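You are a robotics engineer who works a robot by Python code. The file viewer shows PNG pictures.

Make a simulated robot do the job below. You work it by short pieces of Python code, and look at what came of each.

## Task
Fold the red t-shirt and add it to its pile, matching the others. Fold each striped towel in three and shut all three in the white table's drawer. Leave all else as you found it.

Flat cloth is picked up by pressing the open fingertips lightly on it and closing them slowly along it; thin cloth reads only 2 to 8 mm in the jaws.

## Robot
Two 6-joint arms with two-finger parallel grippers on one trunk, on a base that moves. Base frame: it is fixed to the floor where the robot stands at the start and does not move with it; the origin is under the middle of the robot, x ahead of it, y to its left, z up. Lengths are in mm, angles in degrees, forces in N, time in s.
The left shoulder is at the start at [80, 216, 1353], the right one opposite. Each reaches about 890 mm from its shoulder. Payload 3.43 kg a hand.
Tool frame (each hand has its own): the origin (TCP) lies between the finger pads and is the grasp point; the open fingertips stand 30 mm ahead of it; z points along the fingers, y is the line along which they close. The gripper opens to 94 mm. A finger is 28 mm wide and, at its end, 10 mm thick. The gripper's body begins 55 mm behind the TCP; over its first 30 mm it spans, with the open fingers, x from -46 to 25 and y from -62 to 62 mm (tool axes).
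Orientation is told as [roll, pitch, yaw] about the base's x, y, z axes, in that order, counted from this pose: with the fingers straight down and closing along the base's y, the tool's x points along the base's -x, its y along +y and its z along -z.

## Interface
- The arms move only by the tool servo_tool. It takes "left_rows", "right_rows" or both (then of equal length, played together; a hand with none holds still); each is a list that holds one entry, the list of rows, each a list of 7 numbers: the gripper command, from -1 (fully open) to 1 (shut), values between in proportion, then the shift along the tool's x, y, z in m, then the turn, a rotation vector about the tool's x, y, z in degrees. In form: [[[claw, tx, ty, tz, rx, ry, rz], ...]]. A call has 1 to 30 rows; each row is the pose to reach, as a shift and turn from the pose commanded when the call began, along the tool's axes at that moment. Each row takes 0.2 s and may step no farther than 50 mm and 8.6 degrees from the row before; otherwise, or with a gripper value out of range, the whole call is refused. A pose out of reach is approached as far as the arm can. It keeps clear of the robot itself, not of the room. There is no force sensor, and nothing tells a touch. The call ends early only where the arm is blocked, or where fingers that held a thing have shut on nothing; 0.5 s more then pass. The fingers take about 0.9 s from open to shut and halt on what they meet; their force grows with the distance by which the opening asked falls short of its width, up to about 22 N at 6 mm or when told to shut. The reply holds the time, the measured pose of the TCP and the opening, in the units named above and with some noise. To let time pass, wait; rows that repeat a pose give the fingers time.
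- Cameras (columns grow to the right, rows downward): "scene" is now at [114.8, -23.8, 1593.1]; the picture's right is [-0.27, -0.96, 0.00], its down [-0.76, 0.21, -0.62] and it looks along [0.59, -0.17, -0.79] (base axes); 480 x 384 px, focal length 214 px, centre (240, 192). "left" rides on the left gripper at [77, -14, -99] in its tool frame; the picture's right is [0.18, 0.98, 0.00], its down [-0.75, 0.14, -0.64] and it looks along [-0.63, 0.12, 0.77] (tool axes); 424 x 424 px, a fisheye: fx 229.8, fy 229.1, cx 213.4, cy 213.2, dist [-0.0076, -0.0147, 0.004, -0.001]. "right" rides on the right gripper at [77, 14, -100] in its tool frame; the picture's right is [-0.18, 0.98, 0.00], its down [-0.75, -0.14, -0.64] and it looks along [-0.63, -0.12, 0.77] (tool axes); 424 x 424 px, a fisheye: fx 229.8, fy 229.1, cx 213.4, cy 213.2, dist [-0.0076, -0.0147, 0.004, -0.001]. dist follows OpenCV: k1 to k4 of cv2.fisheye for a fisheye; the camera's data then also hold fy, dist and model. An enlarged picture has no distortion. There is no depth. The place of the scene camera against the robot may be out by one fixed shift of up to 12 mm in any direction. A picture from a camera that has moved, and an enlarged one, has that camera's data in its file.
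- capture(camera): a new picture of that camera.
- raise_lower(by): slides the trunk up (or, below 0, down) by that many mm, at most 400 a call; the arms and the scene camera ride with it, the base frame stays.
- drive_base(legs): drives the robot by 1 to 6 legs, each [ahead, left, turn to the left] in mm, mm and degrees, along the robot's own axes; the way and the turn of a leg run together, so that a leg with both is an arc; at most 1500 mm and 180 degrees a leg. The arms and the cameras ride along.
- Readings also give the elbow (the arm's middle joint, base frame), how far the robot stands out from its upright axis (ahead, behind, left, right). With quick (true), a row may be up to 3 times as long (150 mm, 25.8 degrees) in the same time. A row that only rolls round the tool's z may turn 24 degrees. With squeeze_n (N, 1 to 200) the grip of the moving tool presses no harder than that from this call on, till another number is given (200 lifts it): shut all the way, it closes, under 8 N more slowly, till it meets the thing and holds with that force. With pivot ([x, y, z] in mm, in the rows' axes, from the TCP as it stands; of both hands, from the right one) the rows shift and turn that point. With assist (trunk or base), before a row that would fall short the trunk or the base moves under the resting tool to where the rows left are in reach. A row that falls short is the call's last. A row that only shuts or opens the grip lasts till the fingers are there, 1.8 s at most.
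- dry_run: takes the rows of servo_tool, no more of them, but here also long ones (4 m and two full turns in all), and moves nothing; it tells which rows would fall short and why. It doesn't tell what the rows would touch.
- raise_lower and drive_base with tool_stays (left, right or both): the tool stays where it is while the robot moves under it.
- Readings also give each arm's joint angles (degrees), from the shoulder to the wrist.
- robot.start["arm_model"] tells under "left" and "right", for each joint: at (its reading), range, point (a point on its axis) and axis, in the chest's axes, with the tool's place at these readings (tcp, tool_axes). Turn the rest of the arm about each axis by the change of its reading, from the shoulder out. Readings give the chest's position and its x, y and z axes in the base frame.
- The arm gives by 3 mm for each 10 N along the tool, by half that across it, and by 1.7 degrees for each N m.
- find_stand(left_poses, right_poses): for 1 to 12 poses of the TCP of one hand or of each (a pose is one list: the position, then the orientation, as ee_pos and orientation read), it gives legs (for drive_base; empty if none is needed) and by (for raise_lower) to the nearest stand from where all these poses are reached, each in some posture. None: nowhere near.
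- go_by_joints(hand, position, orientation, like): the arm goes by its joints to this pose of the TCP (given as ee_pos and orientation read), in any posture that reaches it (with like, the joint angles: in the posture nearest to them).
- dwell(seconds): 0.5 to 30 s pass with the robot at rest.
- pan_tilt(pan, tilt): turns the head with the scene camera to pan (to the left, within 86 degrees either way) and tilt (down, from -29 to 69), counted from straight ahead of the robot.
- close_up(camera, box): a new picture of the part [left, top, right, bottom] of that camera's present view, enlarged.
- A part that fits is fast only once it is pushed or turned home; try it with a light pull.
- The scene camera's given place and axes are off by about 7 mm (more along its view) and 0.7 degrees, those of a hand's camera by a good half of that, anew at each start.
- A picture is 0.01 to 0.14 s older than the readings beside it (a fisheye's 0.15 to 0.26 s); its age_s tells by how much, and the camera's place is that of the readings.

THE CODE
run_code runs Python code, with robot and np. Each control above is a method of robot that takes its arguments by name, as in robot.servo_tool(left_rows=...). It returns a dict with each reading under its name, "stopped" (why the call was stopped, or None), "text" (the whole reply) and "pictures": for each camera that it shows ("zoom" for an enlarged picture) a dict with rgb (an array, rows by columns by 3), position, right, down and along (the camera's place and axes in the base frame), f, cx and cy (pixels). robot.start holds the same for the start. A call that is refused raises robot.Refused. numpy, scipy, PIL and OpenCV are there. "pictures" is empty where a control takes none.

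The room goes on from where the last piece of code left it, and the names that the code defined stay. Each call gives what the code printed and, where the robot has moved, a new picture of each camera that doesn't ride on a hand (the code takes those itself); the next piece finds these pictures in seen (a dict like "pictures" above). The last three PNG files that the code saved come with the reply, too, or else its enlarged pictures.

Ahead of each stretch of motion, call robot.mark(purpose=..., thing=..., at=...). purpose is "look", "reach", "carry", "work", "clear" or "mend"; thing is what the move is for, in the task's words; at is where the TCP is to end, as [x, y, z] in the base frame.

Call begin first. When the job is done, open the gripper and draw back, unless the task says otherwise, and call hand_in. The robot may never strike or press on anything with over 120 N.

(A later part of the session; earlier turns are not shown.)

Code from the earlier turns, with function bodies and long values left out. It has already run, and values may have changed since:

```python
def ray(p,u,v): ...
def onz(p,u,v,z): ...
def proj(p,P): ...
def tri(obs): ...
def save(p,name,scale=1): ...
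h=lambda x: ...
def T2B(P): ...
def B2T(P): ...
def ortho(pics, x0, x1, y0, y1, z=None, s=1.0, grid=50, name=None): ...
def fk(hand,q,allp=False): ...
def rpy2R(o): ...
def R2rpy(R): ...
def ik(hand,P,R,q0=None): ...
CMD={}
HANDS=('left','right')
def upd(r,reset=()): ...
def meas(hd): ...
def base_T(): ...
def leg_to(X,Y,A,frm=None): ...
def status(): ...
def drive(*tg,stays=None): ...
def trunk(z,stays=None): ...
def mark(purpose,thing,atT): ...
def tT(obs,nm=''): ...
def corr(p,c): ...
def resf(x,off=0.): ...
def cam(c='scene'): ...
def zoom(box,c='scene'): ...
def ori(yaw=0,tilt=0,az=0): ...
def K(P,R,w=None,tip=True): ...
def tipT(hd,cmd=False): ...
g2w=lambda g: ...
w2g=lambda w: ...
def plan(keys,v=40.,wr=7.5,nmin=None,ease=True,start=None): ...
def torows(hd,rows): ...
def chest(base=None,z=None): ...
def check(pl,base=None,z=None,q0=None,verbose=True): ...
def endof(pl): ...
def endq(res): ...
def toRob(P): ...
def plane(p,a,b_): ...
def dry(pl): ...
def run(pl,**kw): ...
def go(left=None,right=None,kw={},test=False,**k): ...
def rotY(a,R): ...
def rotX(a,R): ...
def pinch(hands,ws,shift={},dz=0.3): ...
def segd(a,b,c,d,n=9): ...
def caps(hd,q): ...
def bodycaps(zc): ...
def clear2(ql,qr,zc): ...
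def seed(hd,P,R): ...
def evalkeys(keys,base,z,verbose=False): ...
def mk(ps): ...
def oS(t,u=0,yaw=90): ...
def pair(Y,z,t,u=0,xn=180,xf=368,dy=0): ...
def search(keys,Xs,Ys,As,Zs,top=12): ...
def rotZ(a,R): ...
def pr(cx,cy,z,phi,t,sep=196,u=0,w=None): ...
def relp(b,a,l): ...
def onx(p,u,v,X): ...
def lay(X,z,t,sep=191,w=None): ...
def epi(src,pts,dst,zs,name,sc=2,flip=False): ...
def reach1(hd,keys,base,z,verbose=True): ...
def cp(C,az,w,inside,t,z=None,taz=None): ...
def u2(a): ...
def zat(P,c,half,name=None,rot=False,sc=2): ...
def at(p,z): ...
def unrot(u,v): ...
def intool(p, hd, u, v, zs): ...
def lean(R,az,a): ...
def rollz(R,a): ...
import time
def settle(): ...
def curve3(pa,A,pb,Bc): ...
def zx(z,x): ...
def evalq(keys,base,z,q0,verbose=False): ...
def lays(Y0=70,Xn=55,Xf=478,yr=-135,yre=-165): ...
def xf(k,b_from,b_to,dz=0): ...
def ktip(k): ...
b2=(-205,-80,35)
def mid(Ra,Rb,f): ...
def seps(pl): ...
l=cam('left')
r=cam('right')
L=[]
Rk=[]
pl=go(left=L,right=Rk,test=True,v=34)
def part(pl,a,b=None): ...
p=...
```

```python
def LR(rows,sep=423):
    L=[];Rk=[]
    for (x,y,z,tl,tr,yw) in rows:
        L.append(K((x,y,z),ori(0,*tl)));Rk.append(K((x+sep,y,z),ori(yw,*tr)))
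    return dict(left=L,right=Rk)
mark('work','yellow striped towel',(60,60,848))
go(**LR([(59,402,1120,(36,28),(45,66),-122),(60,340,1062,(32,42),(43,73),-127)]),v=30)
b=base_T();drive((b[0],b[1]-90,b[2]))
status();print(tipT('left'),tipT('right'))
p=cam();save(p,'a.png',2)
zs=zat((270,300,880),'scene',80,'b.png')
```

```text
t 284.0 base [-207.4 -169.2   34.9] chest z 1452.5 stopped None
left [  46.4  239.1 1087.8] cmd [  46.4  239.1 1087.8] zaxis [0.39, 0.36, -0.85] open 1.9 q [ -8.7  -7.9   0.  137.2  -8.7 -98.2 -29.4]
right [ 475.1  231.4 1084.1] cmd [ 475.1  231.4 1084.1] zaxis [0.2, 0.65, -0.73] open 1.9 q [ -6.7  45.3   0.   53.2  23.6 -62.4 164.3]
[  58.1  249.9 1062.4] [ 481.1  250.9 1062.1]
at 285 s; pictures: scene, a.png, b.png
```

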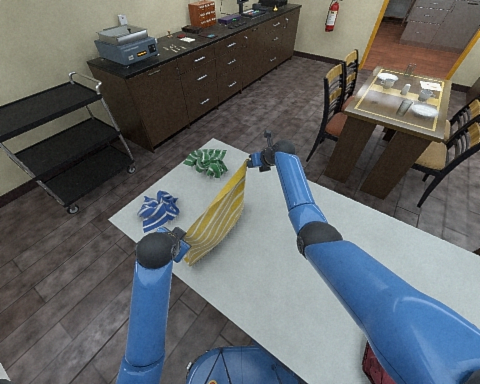

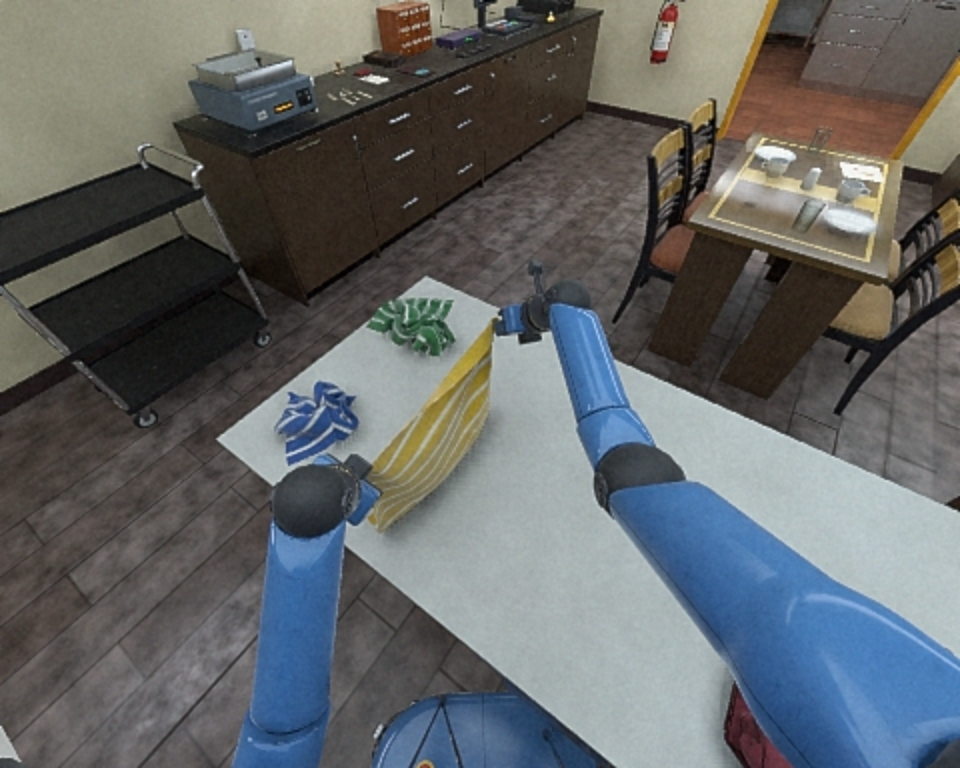

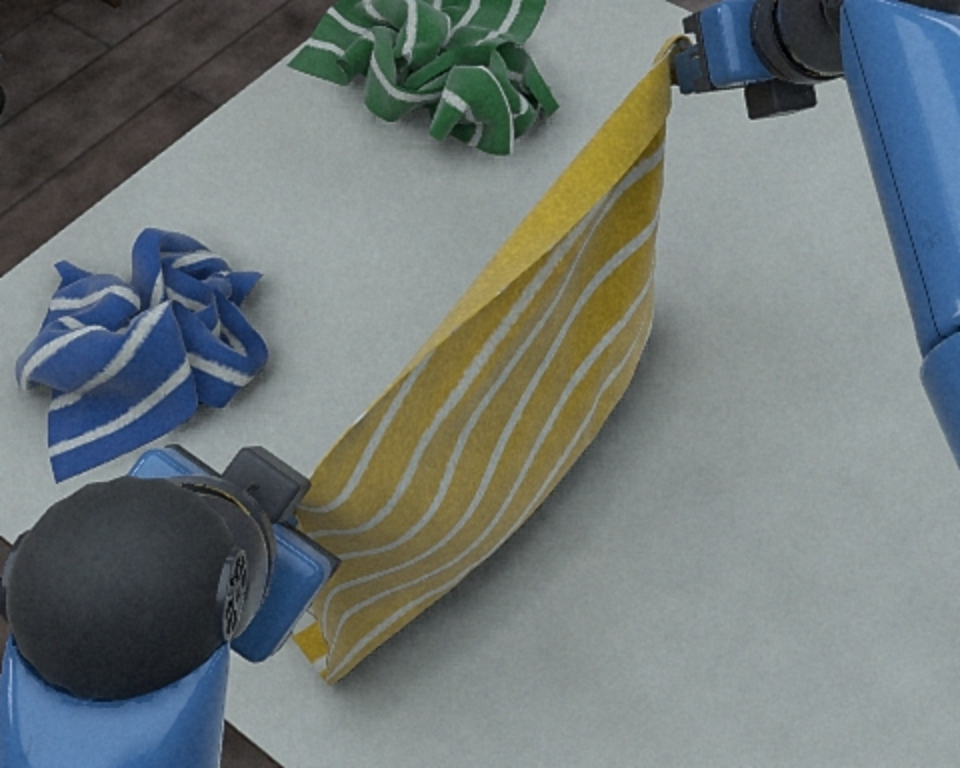

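```python
for ye,tl,tr in [(40,(28,95),(45,85)),(20,(28,95),(46,80)),(20,(20,120),(46,80)),(0,(20,120),(48,75)),(0,(28,140),(48,75))]:
    kk=LR([(62,200,1010,(30,55),(42,76),-133),(64,(ye+200)/2,905,(26,(55+tl[1])/2+5),(43,80),-148),(64,ye,822,tl,tr,-163)])
    pl=plan(kk,v=34);print(ye,tl,tr,dry(pl)[:330])
```

```text
40 (28, 95) (45, 85) right hand would fall short: row 10, 11 (row 10: the arm is stretched; short by 20.0 mm and 3.0 degrees; the last pose is in reach with the trunk moved by -100.0 mm; with assist the robot looks for a place from which the rows are in reach)
20 (28, 95) (46, 80) left hand would fall short: row 11 (row 11: the arm would meet the robot's body; short by 7.0 mm and 0.0 degrees; no clear posture reaches the last pose from here; it does with the base -71.0 mm ahead and 71.0 to the left; it does with the tool turned by [-14.0, -6.0, 1.0] degrees about the base axes; with assist the robot looks
20 (20, 120) (46, 80) every row is in reach
0 (20, 120) (48, 75) every row is in reach
0 (28, 140) (48, 75) every row is in reach
at 288 s; pictures: scene
```

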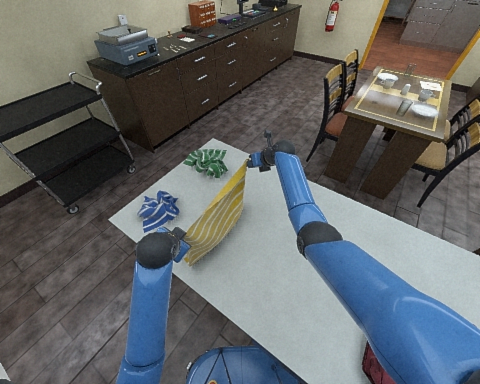

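```python
mark('work','yellow striped towel',(70,-10,848))
go(**LR([(61,195,1010,(28,60),(42,76),-133),(62,95,905,(24,92),(44,78),-148),(62,2,821,(20,120),(48,75),-163)],sep=424),v=34)
status();print(tipT('left'),tipT('right'))
p=cam();save(p,'a.png',2)
zs=zat((270,150,800),'scene',90,'b.png')
r=cam('right');save(r,'c.png',2)
```

```text
t 290.5 base [-207.4 -168.6   34.9] chest z 1452.5 stopped None
left [ 67.6  -5.4 849.3] cmd [ 67.1  -6.9 849.2] zaxis [-0.17, 0.29, -0.94] open 1.9 q [ -53.     5.2    0.    81.9  -13.3 -101.8   17.4]
right [479.7 -17.3 840.9] cmd [480.2 -19.5 841.1] zaxis [0.19, 0.72, -0.67] open 1.8 q [ 18.4  29.8   0.   33.1  56.3 -49.5 146.2]
[ 62.6   3.3 821.1] [485.4   4.2 820.8]
at 291 s; pictures: scene, a.png, b.png, c.png
```

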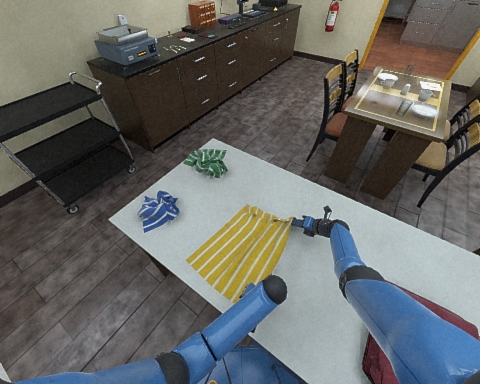

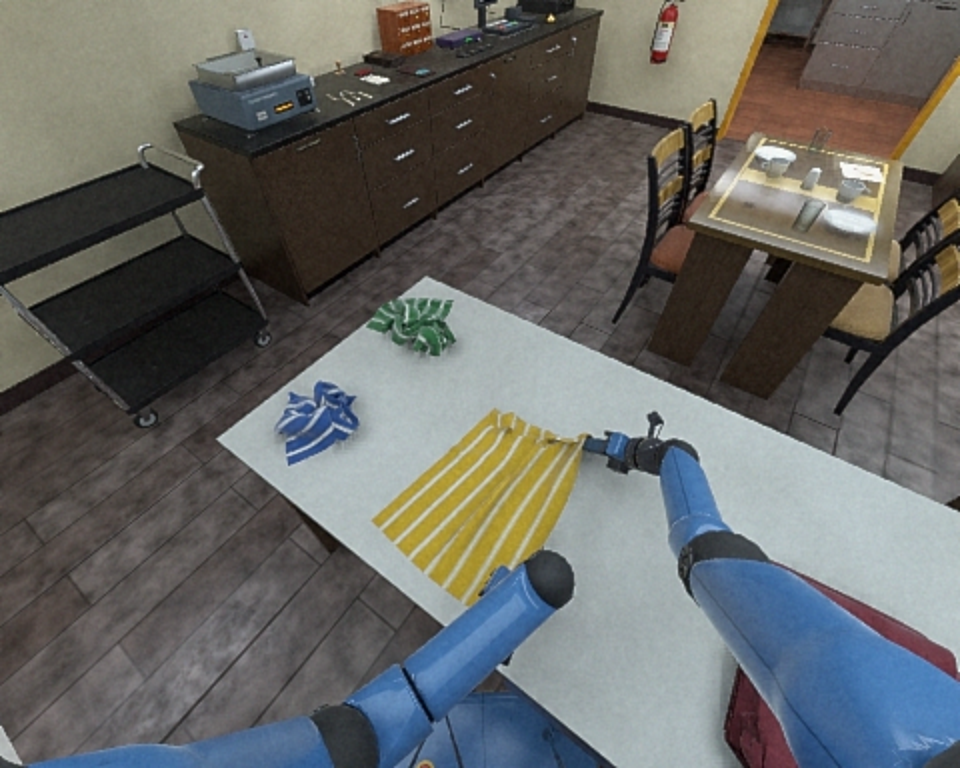

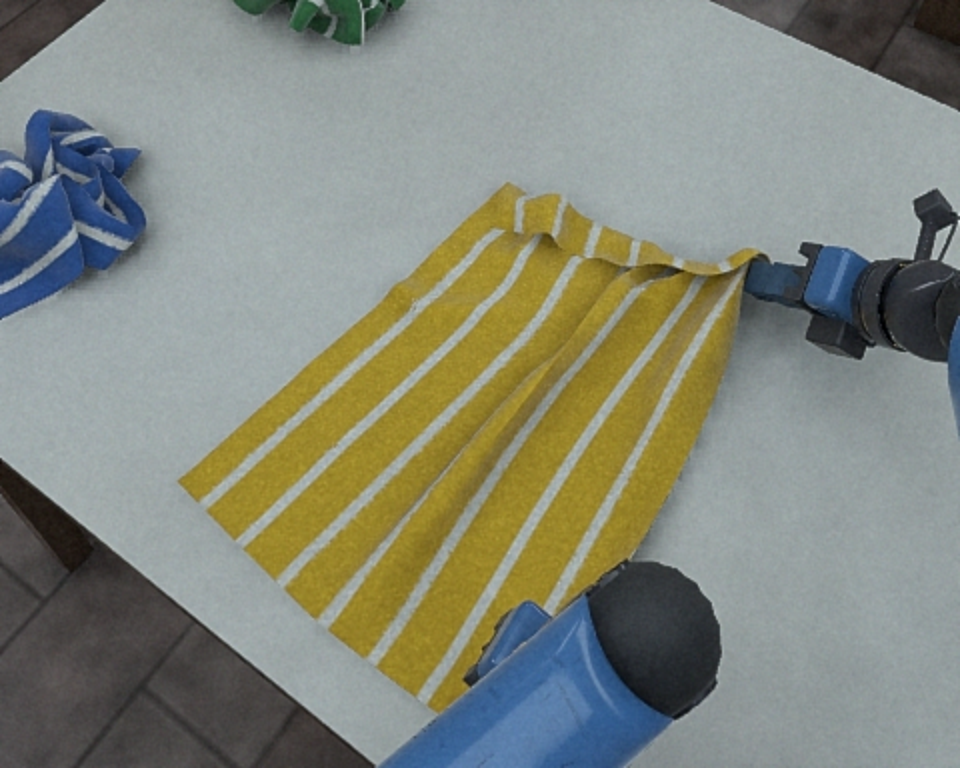

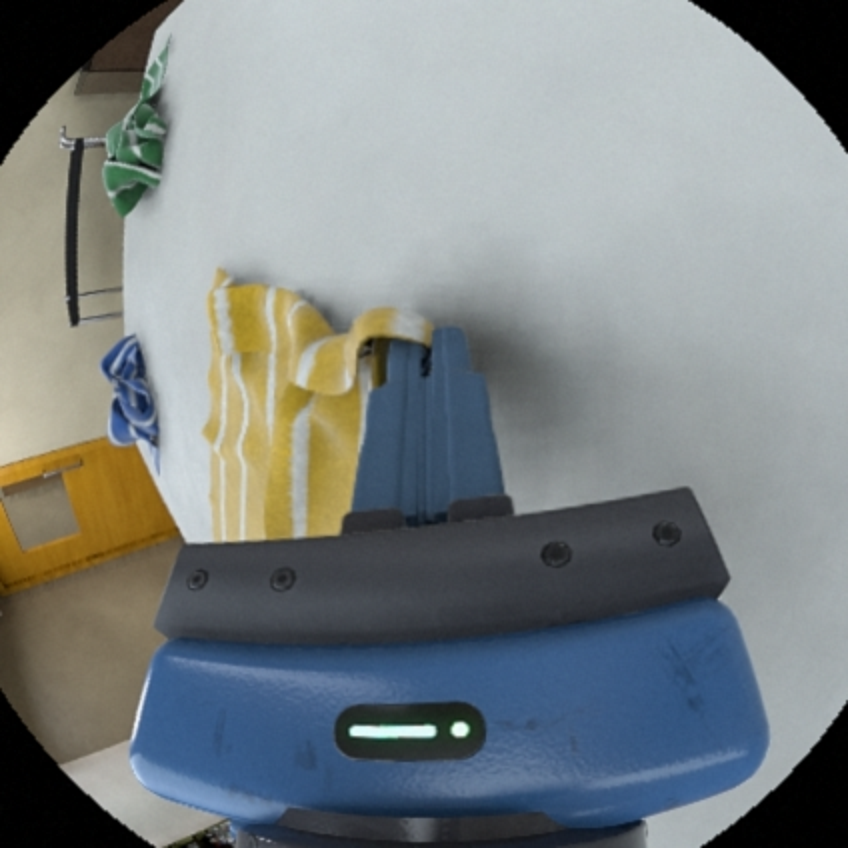

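```python
mark('clear','yellow striped towel',(60,-20,980))
Rl=CMD['left'][1];Rr=CMD['right'][1]
go(left=[K((62,-4,818),Rl,22),K((60,-20,850),Rl,30),K((80,60,960),ori(10,15,80),40)],
   right=[K((490,-6,818),rollz(Rr,6),22),K((492,-40,850),rollz(Rr,4),30),K((440,-90,965),ori(-115,35,65),40)],v=[20,25,45],nmin=[3,1,1],ease=False)
status()
p=cam();save(p,'a.png',2)
zs=zat((270,150,800),'scene',90,'b.png')
ortho([zs],0,560,-120,420,z=803,s=1.5,name='c.png')
```

```text
t 293.9 base [-207.3 -168.7   34.9] chest z 1452.5 stopped None
left [ 79.   54.  988.5] cmd [ 78.7  52.4 989. ] zaxis [0.04, 0.25, -0.97] open 38.7 q [ -43.8   -0.7    0.   115.   -16.3 -113.2   12.5]
right [ 432.8 -104.4  989.3] cmd [ 432.7 -105.6  989.6] zaxis [0.24, 0.52, -0.82] open 40.2 q [ 22.3   9.4   0.   97.5  27.1 -84.5 130.5]
at 294 s; pictures: scene, a.png, b.png, c.png
```

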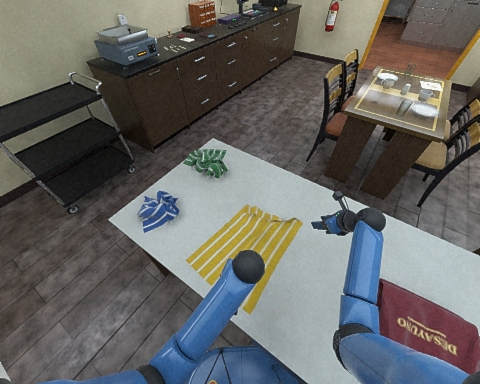

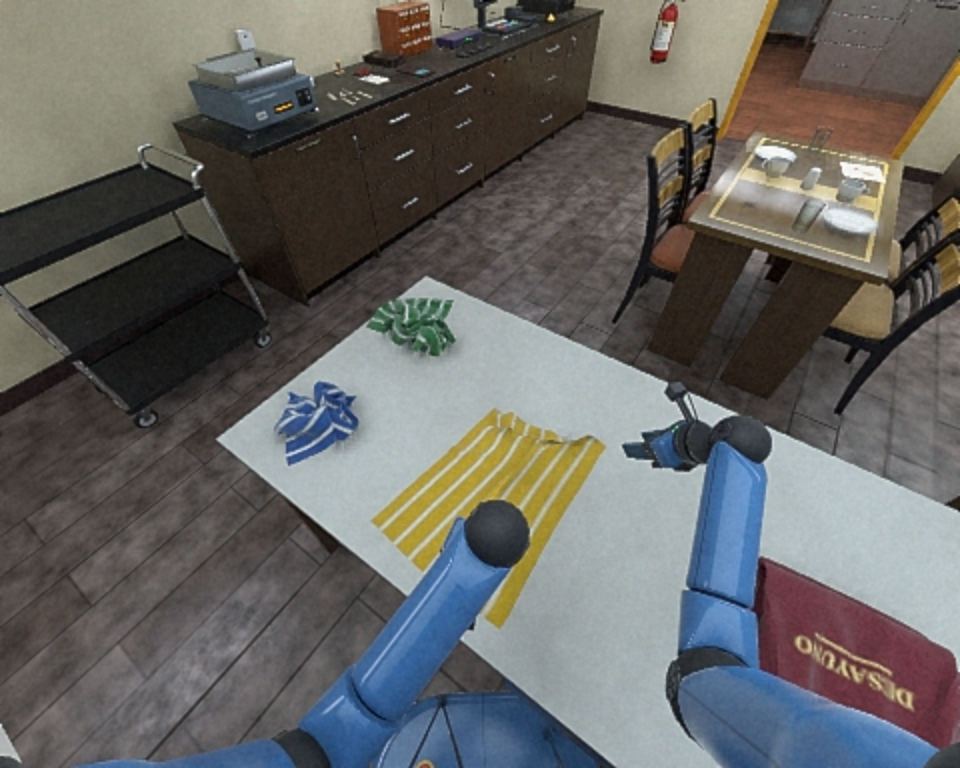

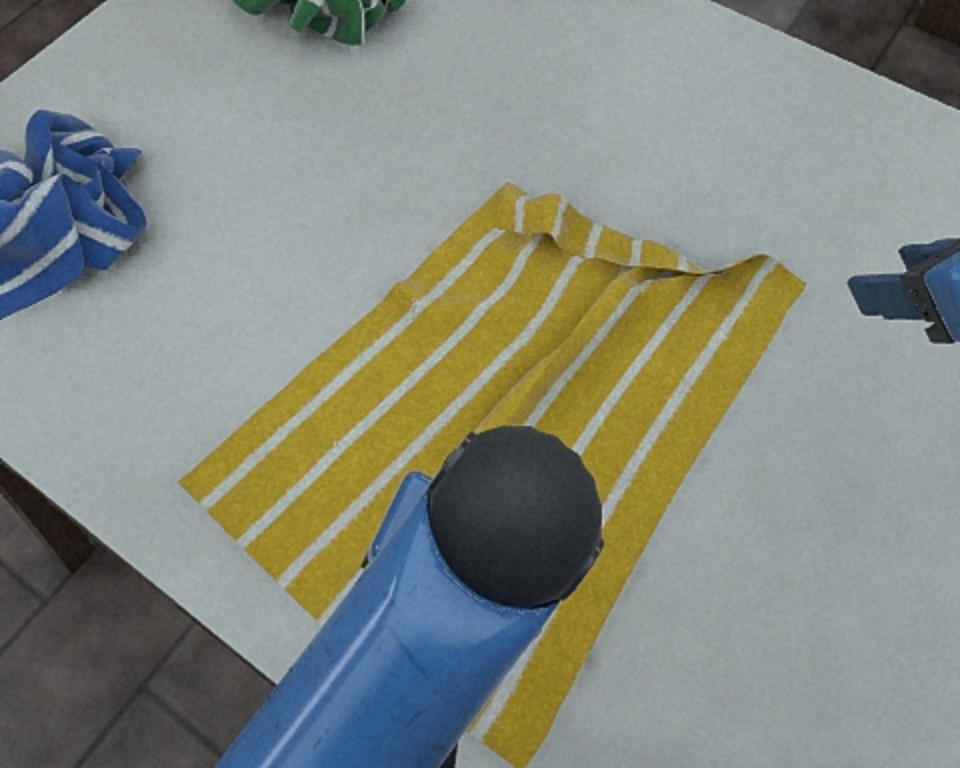

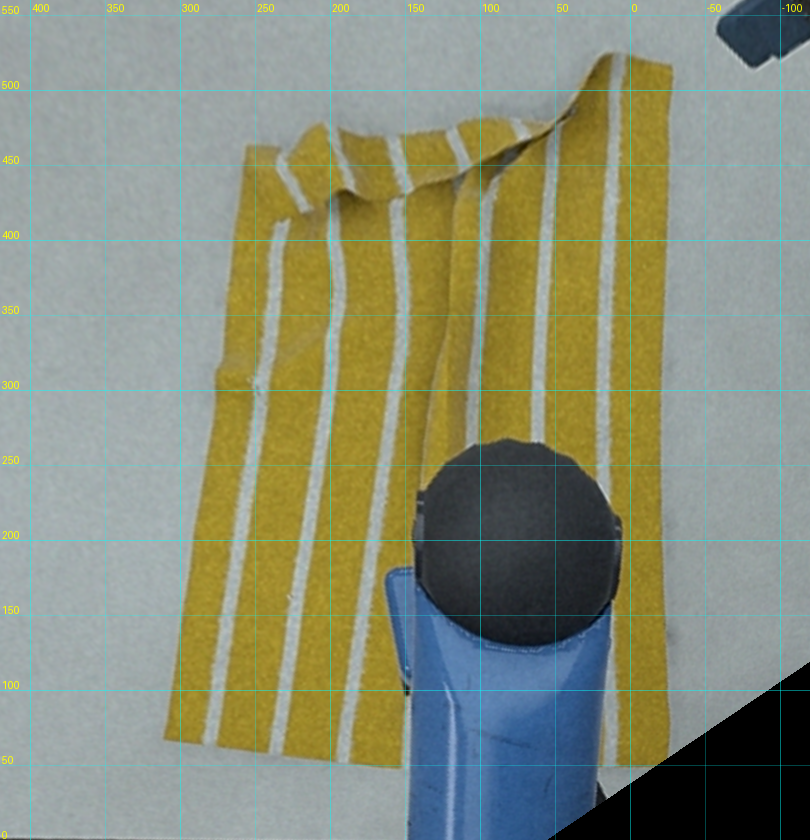

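```python
def oF(t,yaw=-90,inl=0):
    """closing along X; fingers tilted t toward +X, and inl toward -Y"""
    return lean(lean(ori(yaw),-90,inl),0,t)
def pairF(x,yc,z,t,sep=306,w=None,inl=0,yl=-90,yr=-90):
    return K((x,yc+sep/2,z),oF(t,yl,inl),w),K((x,yc-sep/2,z),oF(t,yr,-inl),w)
ps=[pairF(75,142,801,0),pairF(130,150,950,10),pairF(280,160,1150,35),pairF(450,170,1290,48),pairF(400,170,1225,42),pairF(240,170,1080,25),pairF(75,170,945,0),pairF(150,170,905,-15),pairF(220,170,822,-28)]
q0={'left':[0,0,0,100,0,-90,-90],'right':[0,0,0,100,0,-90,90]}
for z in (1452,1495):
    print(z);evalq(mk(ps),(-205,170,0),z,q0,True)
```

```text
1452
0 err 0.0 arms 155 body 14 margin 30 [-24.4 -20.7 105.8   0.  -85.1 -65.6] [ -9.8 -23.3 107.5   0.  -84.2  99.8]
1 err 0.0 arms 155 body 22 margin 12 [ -21.1  -18.3  130.3   -3.7 -102.7  -70. ] [ -11.2  -20.2  131.7   -2.  -101.7  100.7]
2 err 0.0 arms 155 body 69 margin 2 [ -15.1    6.3  140.8   -9.3 -112.7  -81.2] [ -11.     5.7  141.6   -6.8 -112.7   96.4]
3 err 0.0 arms 155 body 213 margin 8 [  -8.9   34.7  120.1   -6.9 -107.1  -86.1] [  -8.9   34.7  120.1   -6.9 -107.1   93.9]
4 err 0.0 arms 155 body 162 margin 6 [  -9.7   25.1  125.9   -6.9 -109.3  -85.1] [  -9.7   25.1  125.9   -6.8 -109.3   94.9]
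5 err 0.0 arms 155 body 54 margin 3 [ -13.3   -1.6  137.9   -6.  -111.8  -80.2] [ -13.3   -1.6  137.9   -6.  -111.8   99.8]
6 err 0.0 arms 155 body 29 margin 4 [ -17.4  -21.8  132.6   -0.  -110.8  -72.6] [ -17.4  -21.8  132.6    0.  -110.8  107.4]
7 err 12.6 arms 157 body 53 margin 0 [ -10.6   -3.9  107.7    3.1 -115.   -78.3] [ -10.6   -3.9  107.7    3.1 -115.   101.7]
8 err 0.0 arms 155 body 135 margin 7 [  -7.8   19.1   60.7    3.9 -107.6  -81.9] [  -7.8   19.1   60.7    3.9 -107.6   98.1]
1495
0 err 0.0 arms 155 body 24 margin 37 [-24.4 -18.9  96.5   0.  -77.6 -65.6] [ -9.8 -21.4  98.2   0.  -76.9  99.8]
1 err 0.0 arms 155 body 25 margin 21 [-21.1 -19.7 123.5  -3.6 -94.5 -69.5] [-11.2 -21.6 124.8  -1.9 -93.4 101. ]
2 err 0.0 arms 155 body 59 margin 9 [ -15.1    0.2  137.3   -8.8 -103.4  -79.6] [ -11.    -0.4  138.1   -6.5 -103.1   97.6]
3 err 0.0 arms 155 body 191 margin 14 [  -8.9   28.9  119.5   -6.7 -100.7  -85.3] [  -8.9   28.9  119.5   -6.7 -100.7   94.7]
4 err 0.0 arms 155 body 140 margin 13 [  -9.7   19.4  124.2   -6.6 -102.   -84.2] [  -9.7   19.4  124.3   -6.6 -102.    95.8]
5 err 0.0 arms 155 body 55 margin 12 [ -13.3   -6.2  133.3   -5.7 -102.6  -79.2] [ -13.3   -6.2  133.3   -5.7 -102.6  100.8]
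6 err 0.0 arms 155 body 33 margin 12 [ -17.4  -23.1  125.6   -0.  -102.5  -72.6] [ -17.4  -23.1  125.6    0.  -102.5  107.4]
7 err 0.0 arms 155 body 58 margin 4 [ -10.6   -2.4   99.1    2.9 -111.4  -78.7] [ -10.6   -2.4   99.1    2.9 -111.4  101.3]
8 err 0.0 arms 155 body 162 margin 16 [ -7.8  23.   46.3   3.7 -97.1 -82.6] [ -7.8  23.   46.3   3.7 -97.1  97.4]
at 294 s; pictures: none, as the robot has not moved
```

```python
mark('reach','yellow striped towel',(80,142,832))
drive((-205,170,0))
trunk(1495)
upd(robot.pan_tilt(pan=0,tilt=62))
p=cam()
Fc=B2T(onz(zs,h(178),h(482),802));print(Fc)
zs=zat((250,140,800),'scene',100,'b.png')
ortho([zs],-20,560,-120,420,z=802,s=1.5,name='c.png')
status()
```

```text
[ 67.2 310.6 802. ]
t 298.6 base [-200.2  169.8   -1.4] chest z 1494.8 stopped None
left [ 161.1  180.3 1031.2] cmd [ 161.3  180.2 1030.8] zaxis [0.19, 0.18, -0.97] open 38.7 q [ -43.8   -0.7    0.   115.   -16.3 -113.2   12.4]
right [ 355.3 -155.3 1032.1] cmd [ 355.5 -155.2 1031.1] zaxis [0.5, 0.28, -0.82] open 40.2 q [ 22.3   9.4   0.   97.5  27.1 -84.5 130.6]
at 299 s; pictures: scene, b.png, c.png
```

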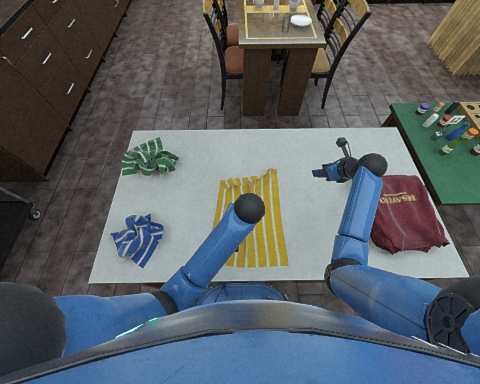

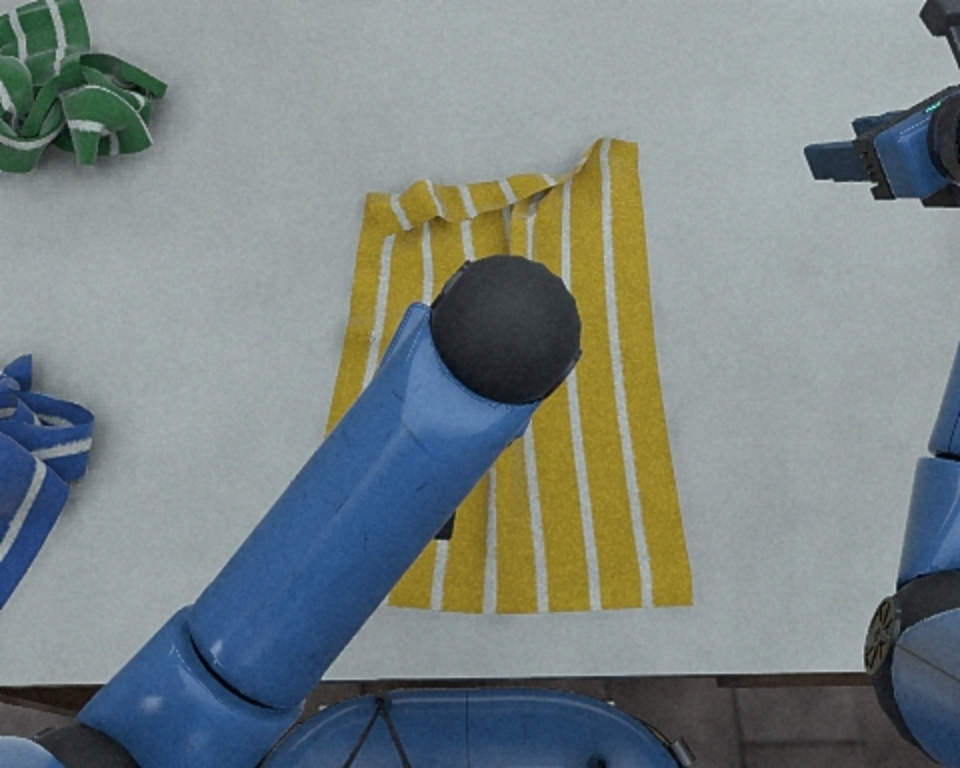

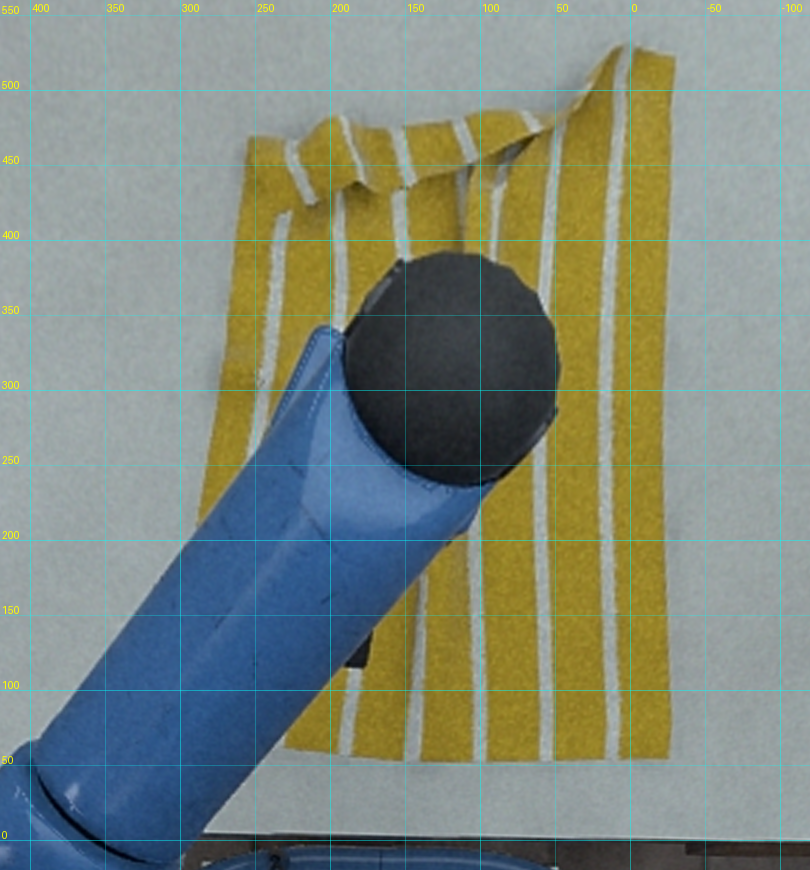

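```python
Rl=ori(-97);Rr=ori(-90)
pL=np.array([72,310,0])+u2(-7)*24+u2(-97)*17;pR=np.array([54,-26,0])+u2(0)*24+u2(90)*17
mark('reach','yellow striped towel',at((pL+pR)/2,832))
go(left=[K(at(pL+[15,-25,0],900),ori(-65),40),K(at(pL,828),Rl,40)],right=[K(at(pR+[60,-30,0],900),ori(-98,8,30),40),K(at(pR,828),Rr,40)],v=[45,30],wr=8.2)
l=cam('left');r=cam('right')
ortho([l],20,160,240,360,z=802,s=5,grid=10,name='a.png')
ortho([r],10,150,-70,50,z=802,s=5,grid=10,name='b.png')
status()
```

```text
t 301.6 base [-200.1  169.8   -1.4] chest z 1494.8 stopped None
left [ 93.8 290.5 858.2] cmd [ 93.7 290.2 858. ] zaxis [-0.0, -0.0, -1.0] open 38.7 q [-22.1 -18.8   0.  101.6   0.3 -82.8 -74. ]
right [ 77.6  -8.9 859.1] cmd [ 78.  -9. 858.] zaxis [0.0, -0.01, -1.0] open 40.2 q [-12.9 -22.4   0.  104.3  -0.4 -81.8 102. ]
at 302 s; pictures: scene, a.png, b.png
```

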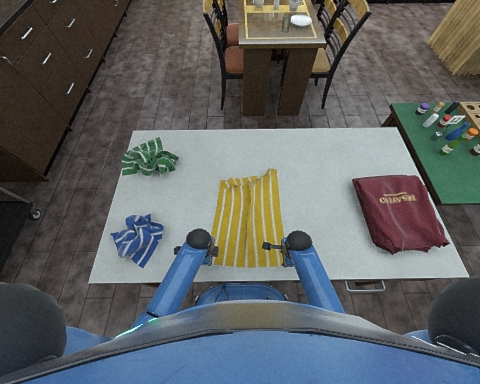

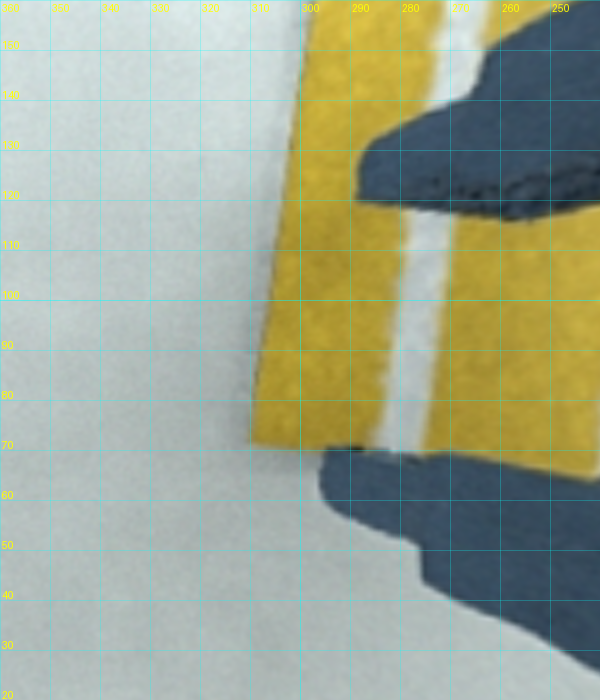

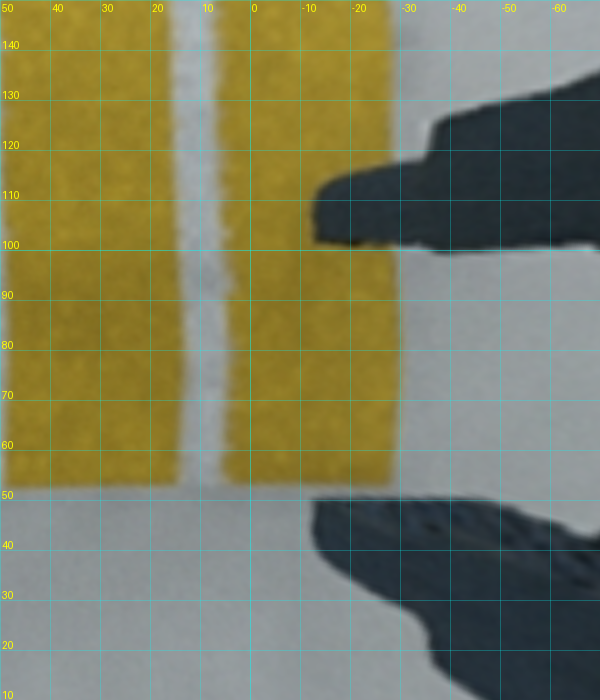

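```python
pL=np.array([71,310,0])+u2(-7)*26+u2(-97)*17;pR=np.array([53,-29,0])+u2(0)*26+u2(90)*17
go(left=[K(at(pL,808),Rl,40),K(at(pL,799.3),Rl,40)],right=[K(at(pR,808),Rr,40),K(at(pR,799.3),Rr,40)],v=[20,9],ease=False)
print(tipT('left'),tipT('right'))
pinch(HANDS,[35,30,25,20,15,10,5,0,0],shift={'left':[0.6,0,0.6],'right':[0.6,0,0.6]})
status()
zl=zat(tipT('left'),'left',70,'a.png',rot=True);zr=zat(tipT('right'),'right',70,'b.png',rot=True)
```

```text
[ 95.3 289.3 801.7] [ 79.  -12.3 801.6]
t 306.3 base [-200.2  169.8   -1.4] chest z 1494.8 stopped None
left [ 96.1 289.6 831.8] cmd [ 95.3 290.  830.2] zaxis [0.0, -0.0, -1.0] open 2.6 q [-22.2 -17.3   0.   95.5   0.1 -78.1 -73.6]
right [ 78.7 -11.8 831.8] cmd [ 79.6 -12.  830.2] zaxis [-0.0, 0.0, -1.0] open 2.6 q [-11.7 -20.9   0.   98.1   0.  -77.3 100.8]
at 306 s; pictures: scene, a.png, b.png
```

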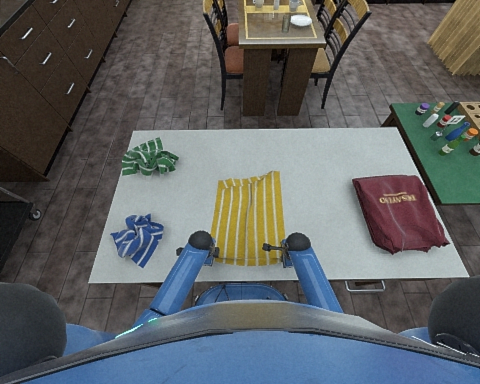

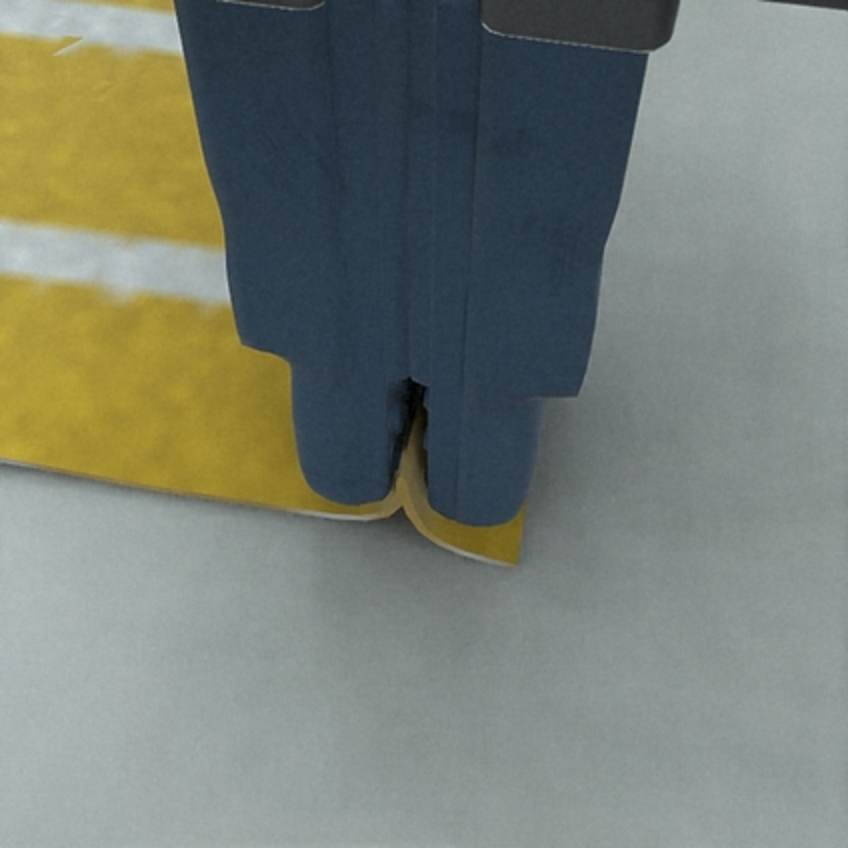

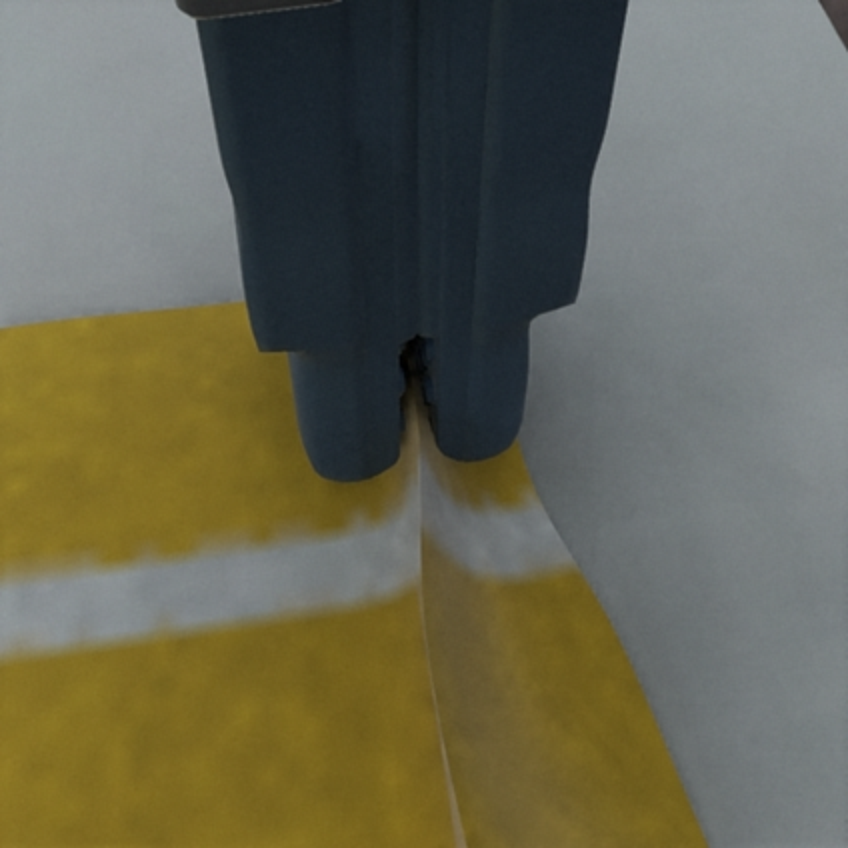

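```python
S=304
ps=[pairF(92,140,835,0,S,yl=-95),pairF(150,150,970,12,S),pairF(300,165,1160,34,S),pairF(460,175,1268,42,S)]
mark('work','yellow striped towel',(440,175,1290))
go(**mk(ps),v=[22,42,44,40])
time.sleep(2)
status()
zs=zat((460,175,1030),'scene',95,'a.png')
l=cam('left');save(l,'b.png',2)
```

```text
t 310.3 base [-200.2  169.8   -1.4] chest z 1494.8 stopped None
left [ 439.3  327.1 1291.3] cmd [ 439.9  327.  1290.3] zaxis [0.67, -0.0, -0.74] open 2.6 q [  -6.2   30.3    0.   115.9   -4.8 -104.5  -85.7]
right [ 439.3   22.9 1291.6] cmd [ 439.9   23.  1290.3] zaxis [0.67, -0.0, -0.75] open 2.6 q [ -10.8   31.5    0.   113.5   -6.8 -103.6   95.9]
at 313 s; pictures: scene, a.png, b.png
```

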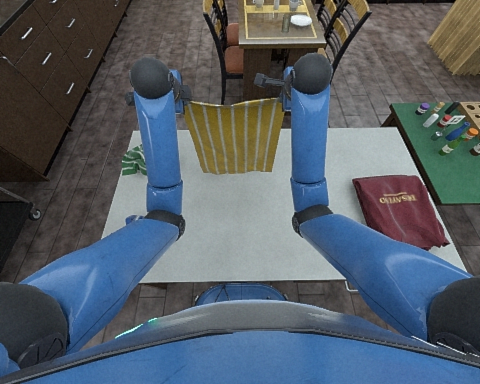

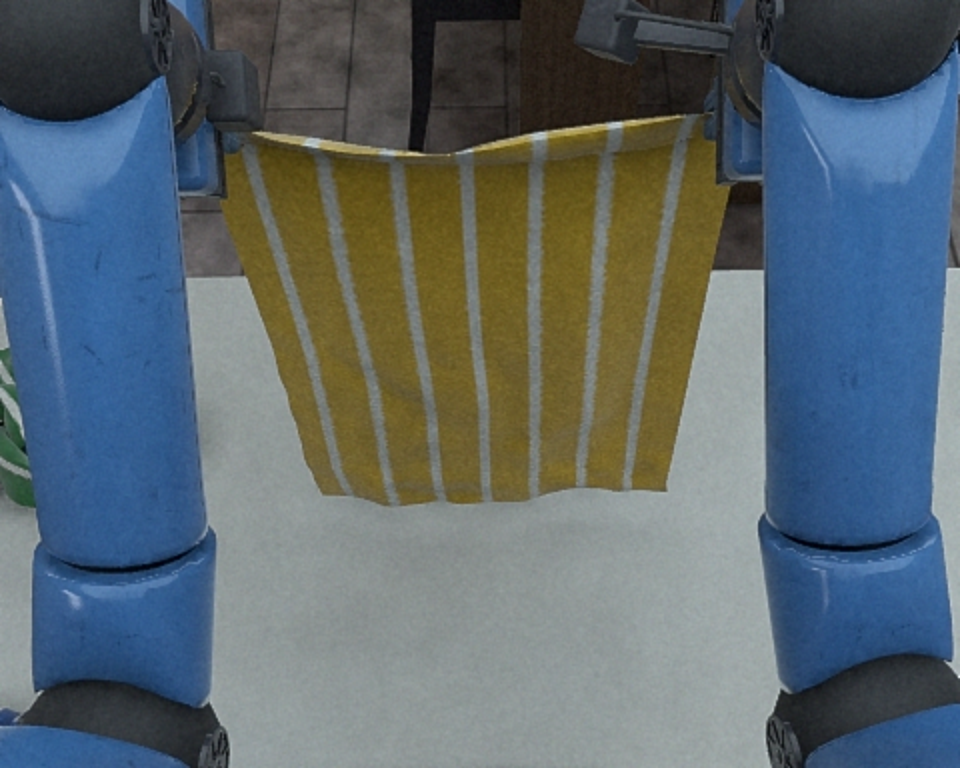

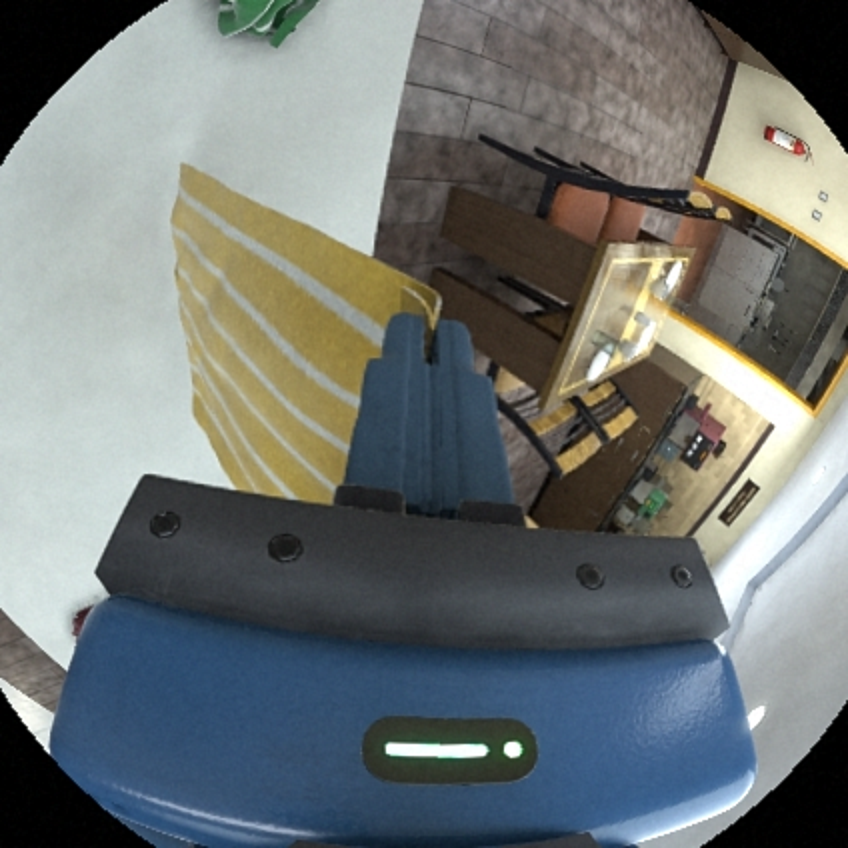

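```python
S=306
ps=[pairF(425,175,1218,40,S),pairF(260,175,1075,24,S),pairF(95,175,935,0,S)]
mark('work','yellow striped towel',(95,175,965))
go(**mk(ps),v=[30,36,36])
status()
zs=zat((250,175,800),'scene',85,'a.png')
ortho([zs],0,500,-50,400,z=802,s=1.7,name='b.png')
l=cam('left');save(l,'c.png',2)
```

```text
t 316.9 base [-200.2  169.8   -1.4] chest z 1494.8 stopped None
left [ 94.9 327.8 964.9] cmd [ 95. 328. 965.] zaxis [0.0, -0.0, -1.0] open 2.6 q [ -13.2  -22.1    0.   123.2    0.  -100.9  -75.8]
right [ 94.8  22.  966.1] cmd [ 95.  22. 965.] zaxis [0.0, -0.0, -1.0] open 2.6 q [ -19.4  -19.9    0.   121.9   -0.1 -101.9  108.5]
at 317 s; pictures: scene, a.png, b.png, c.png
```

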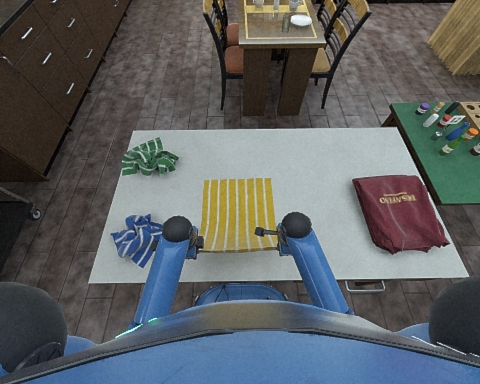

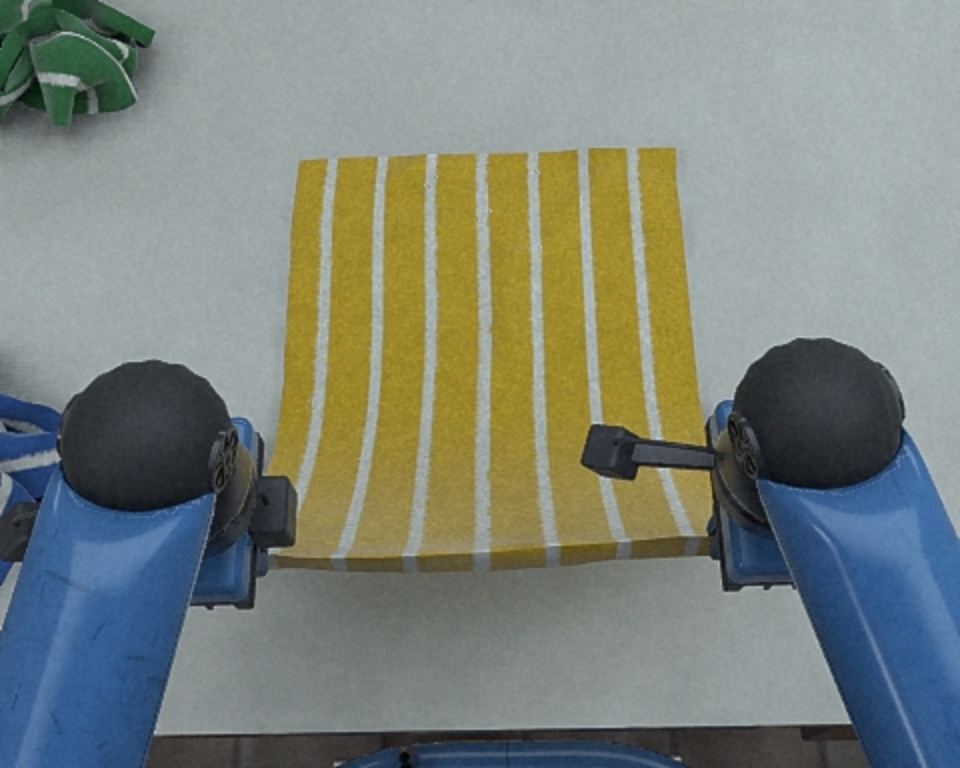

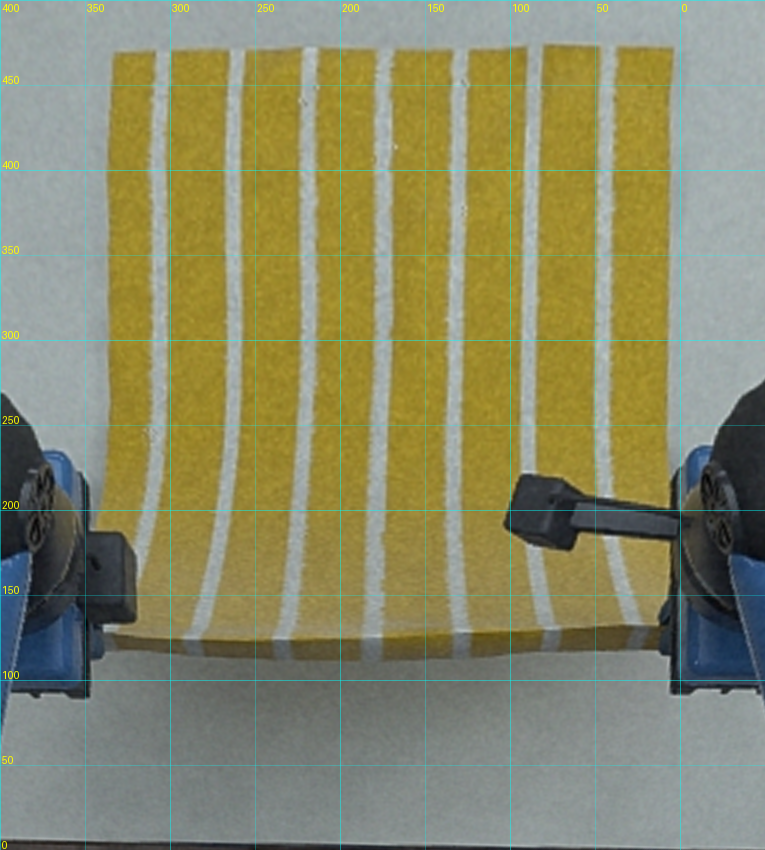

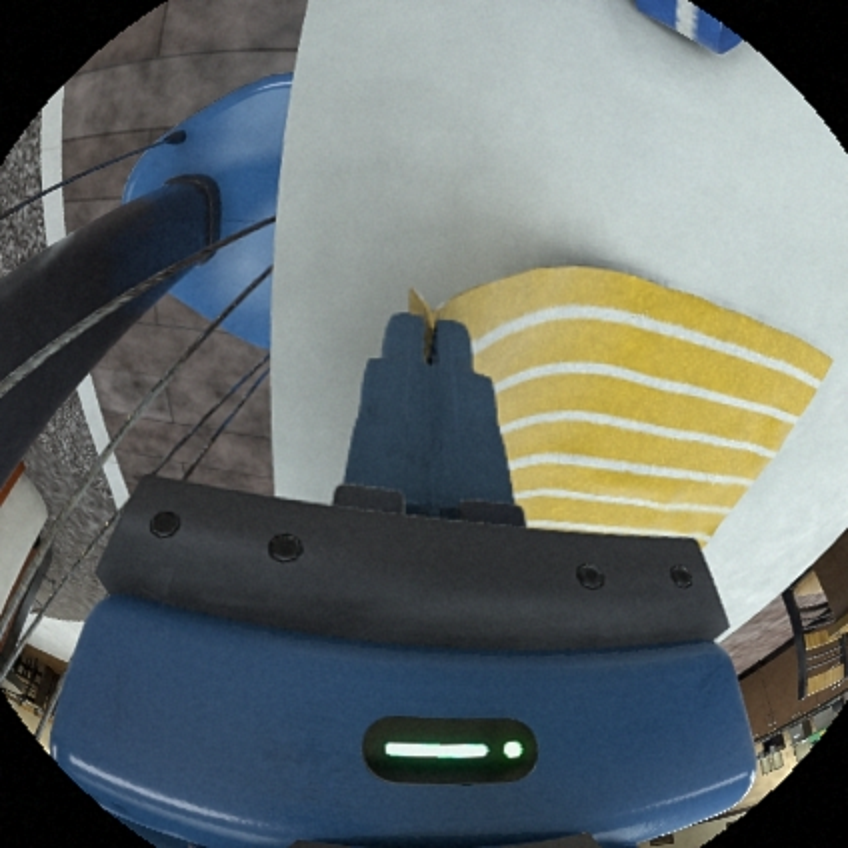

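```python
ps=[pairF(150,173,912,-8,S),pairF(212,172,882,-20,S),pairF(246,171,842,-28,S),pairF(257,171,818,-32,S)]
mark('work','yellow striped towel',(272,171,843))
go(**mk(ps),v=[28,28,24,16])
status()
zs=zat((280,175,800),'scene',85,'a.png')
ortho([zs],50,500,-50,400,z=805,s=1.7,name='b.png')
l=cam('left');save(np.rot90(l['rgb'],2),'c.png',2)
```

```text
left hand would fall short: row 11 (row 11: the arm is stretched; short by 5.0 mm and 1.0 degrees; the last pose is in reach with the trunk moved by -50.0 mm; with assist the robot looks for a place from which the rows are in reach)
right hand would fall short: row 10, 11 (row 10: the arm is stretched; short by 3.0 mm and 0.0 degrees; the last pose is in reach with the trunk moved by -100.0 mm; with assist the robot looks for a place from which the rows are in reach)
left 11 rows, max err 5.2 bad [10] qmin [ -12.2  -19.1   12.5    0.4 -109.5  -84.7] qmax [ -5.5  40.4 120.3   3.5 -83.4 -76.6] maxstep 22
right 11 rows, max err 9.6 bad [9, 10] qmin [ -17.8  -17.1   12.5    0.5 -109.1   96.2] qmax [ -8.7  41.2 118.8   4.1 -82.7 106.9] maxstep 24
Traceback (most recent call last):
  File "code145", line 3, in <module>
    go(**mk(ps),v=[28,28,24,16])
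    ~~^^^^^^^^^^^^^^^^^^^^^^^^^^
  File "code22", line 26, in go
    raise Exception('not run')
Exception: not run
at 317 s; pictures: scene
```

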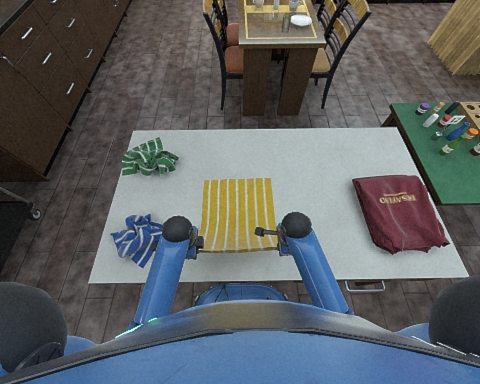

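```python
ps=[pairF(150,173,912,-8,S),pairF(212,172,882,-18,S),pairF(246,171,842,-24,S),pairF(257,171,818,-25,S)]
mark('work','yellow striped towel',(270,171,845))
go(**mk(ps),v=[28,28,24,16])
status()
zs=zat((280,175,800),'scene',85,'a.png')
ortho([zs],50,500,-50,400,z=805,s=1.7,name='b.png')
l=cam('left');save(np.rot90(l['rgb'],2),'c.png',2)
```

```text
t 319.7 base [-200.2  169.8   -1.4] chest z 1494.8 stopped None
left [269.2 323.9 845.5] cmd [269.7 324.  845.2] zaxis [-0.42, 0.0, -0.91] open 2.6 q [ -5.9  26.6   0.   40.8   2.8 -92.1 -83.6]
right [269.3  18.  846.4] cmd [269.7  18.  845.2] zaxis [-0.42, 0.0, -0.91] open 2.6 q [ -9.1  29.5   0.   36.1   3.4 -90.2  97.5]
at 320 s; pictures: scene, a.png, b.png, c.png
```

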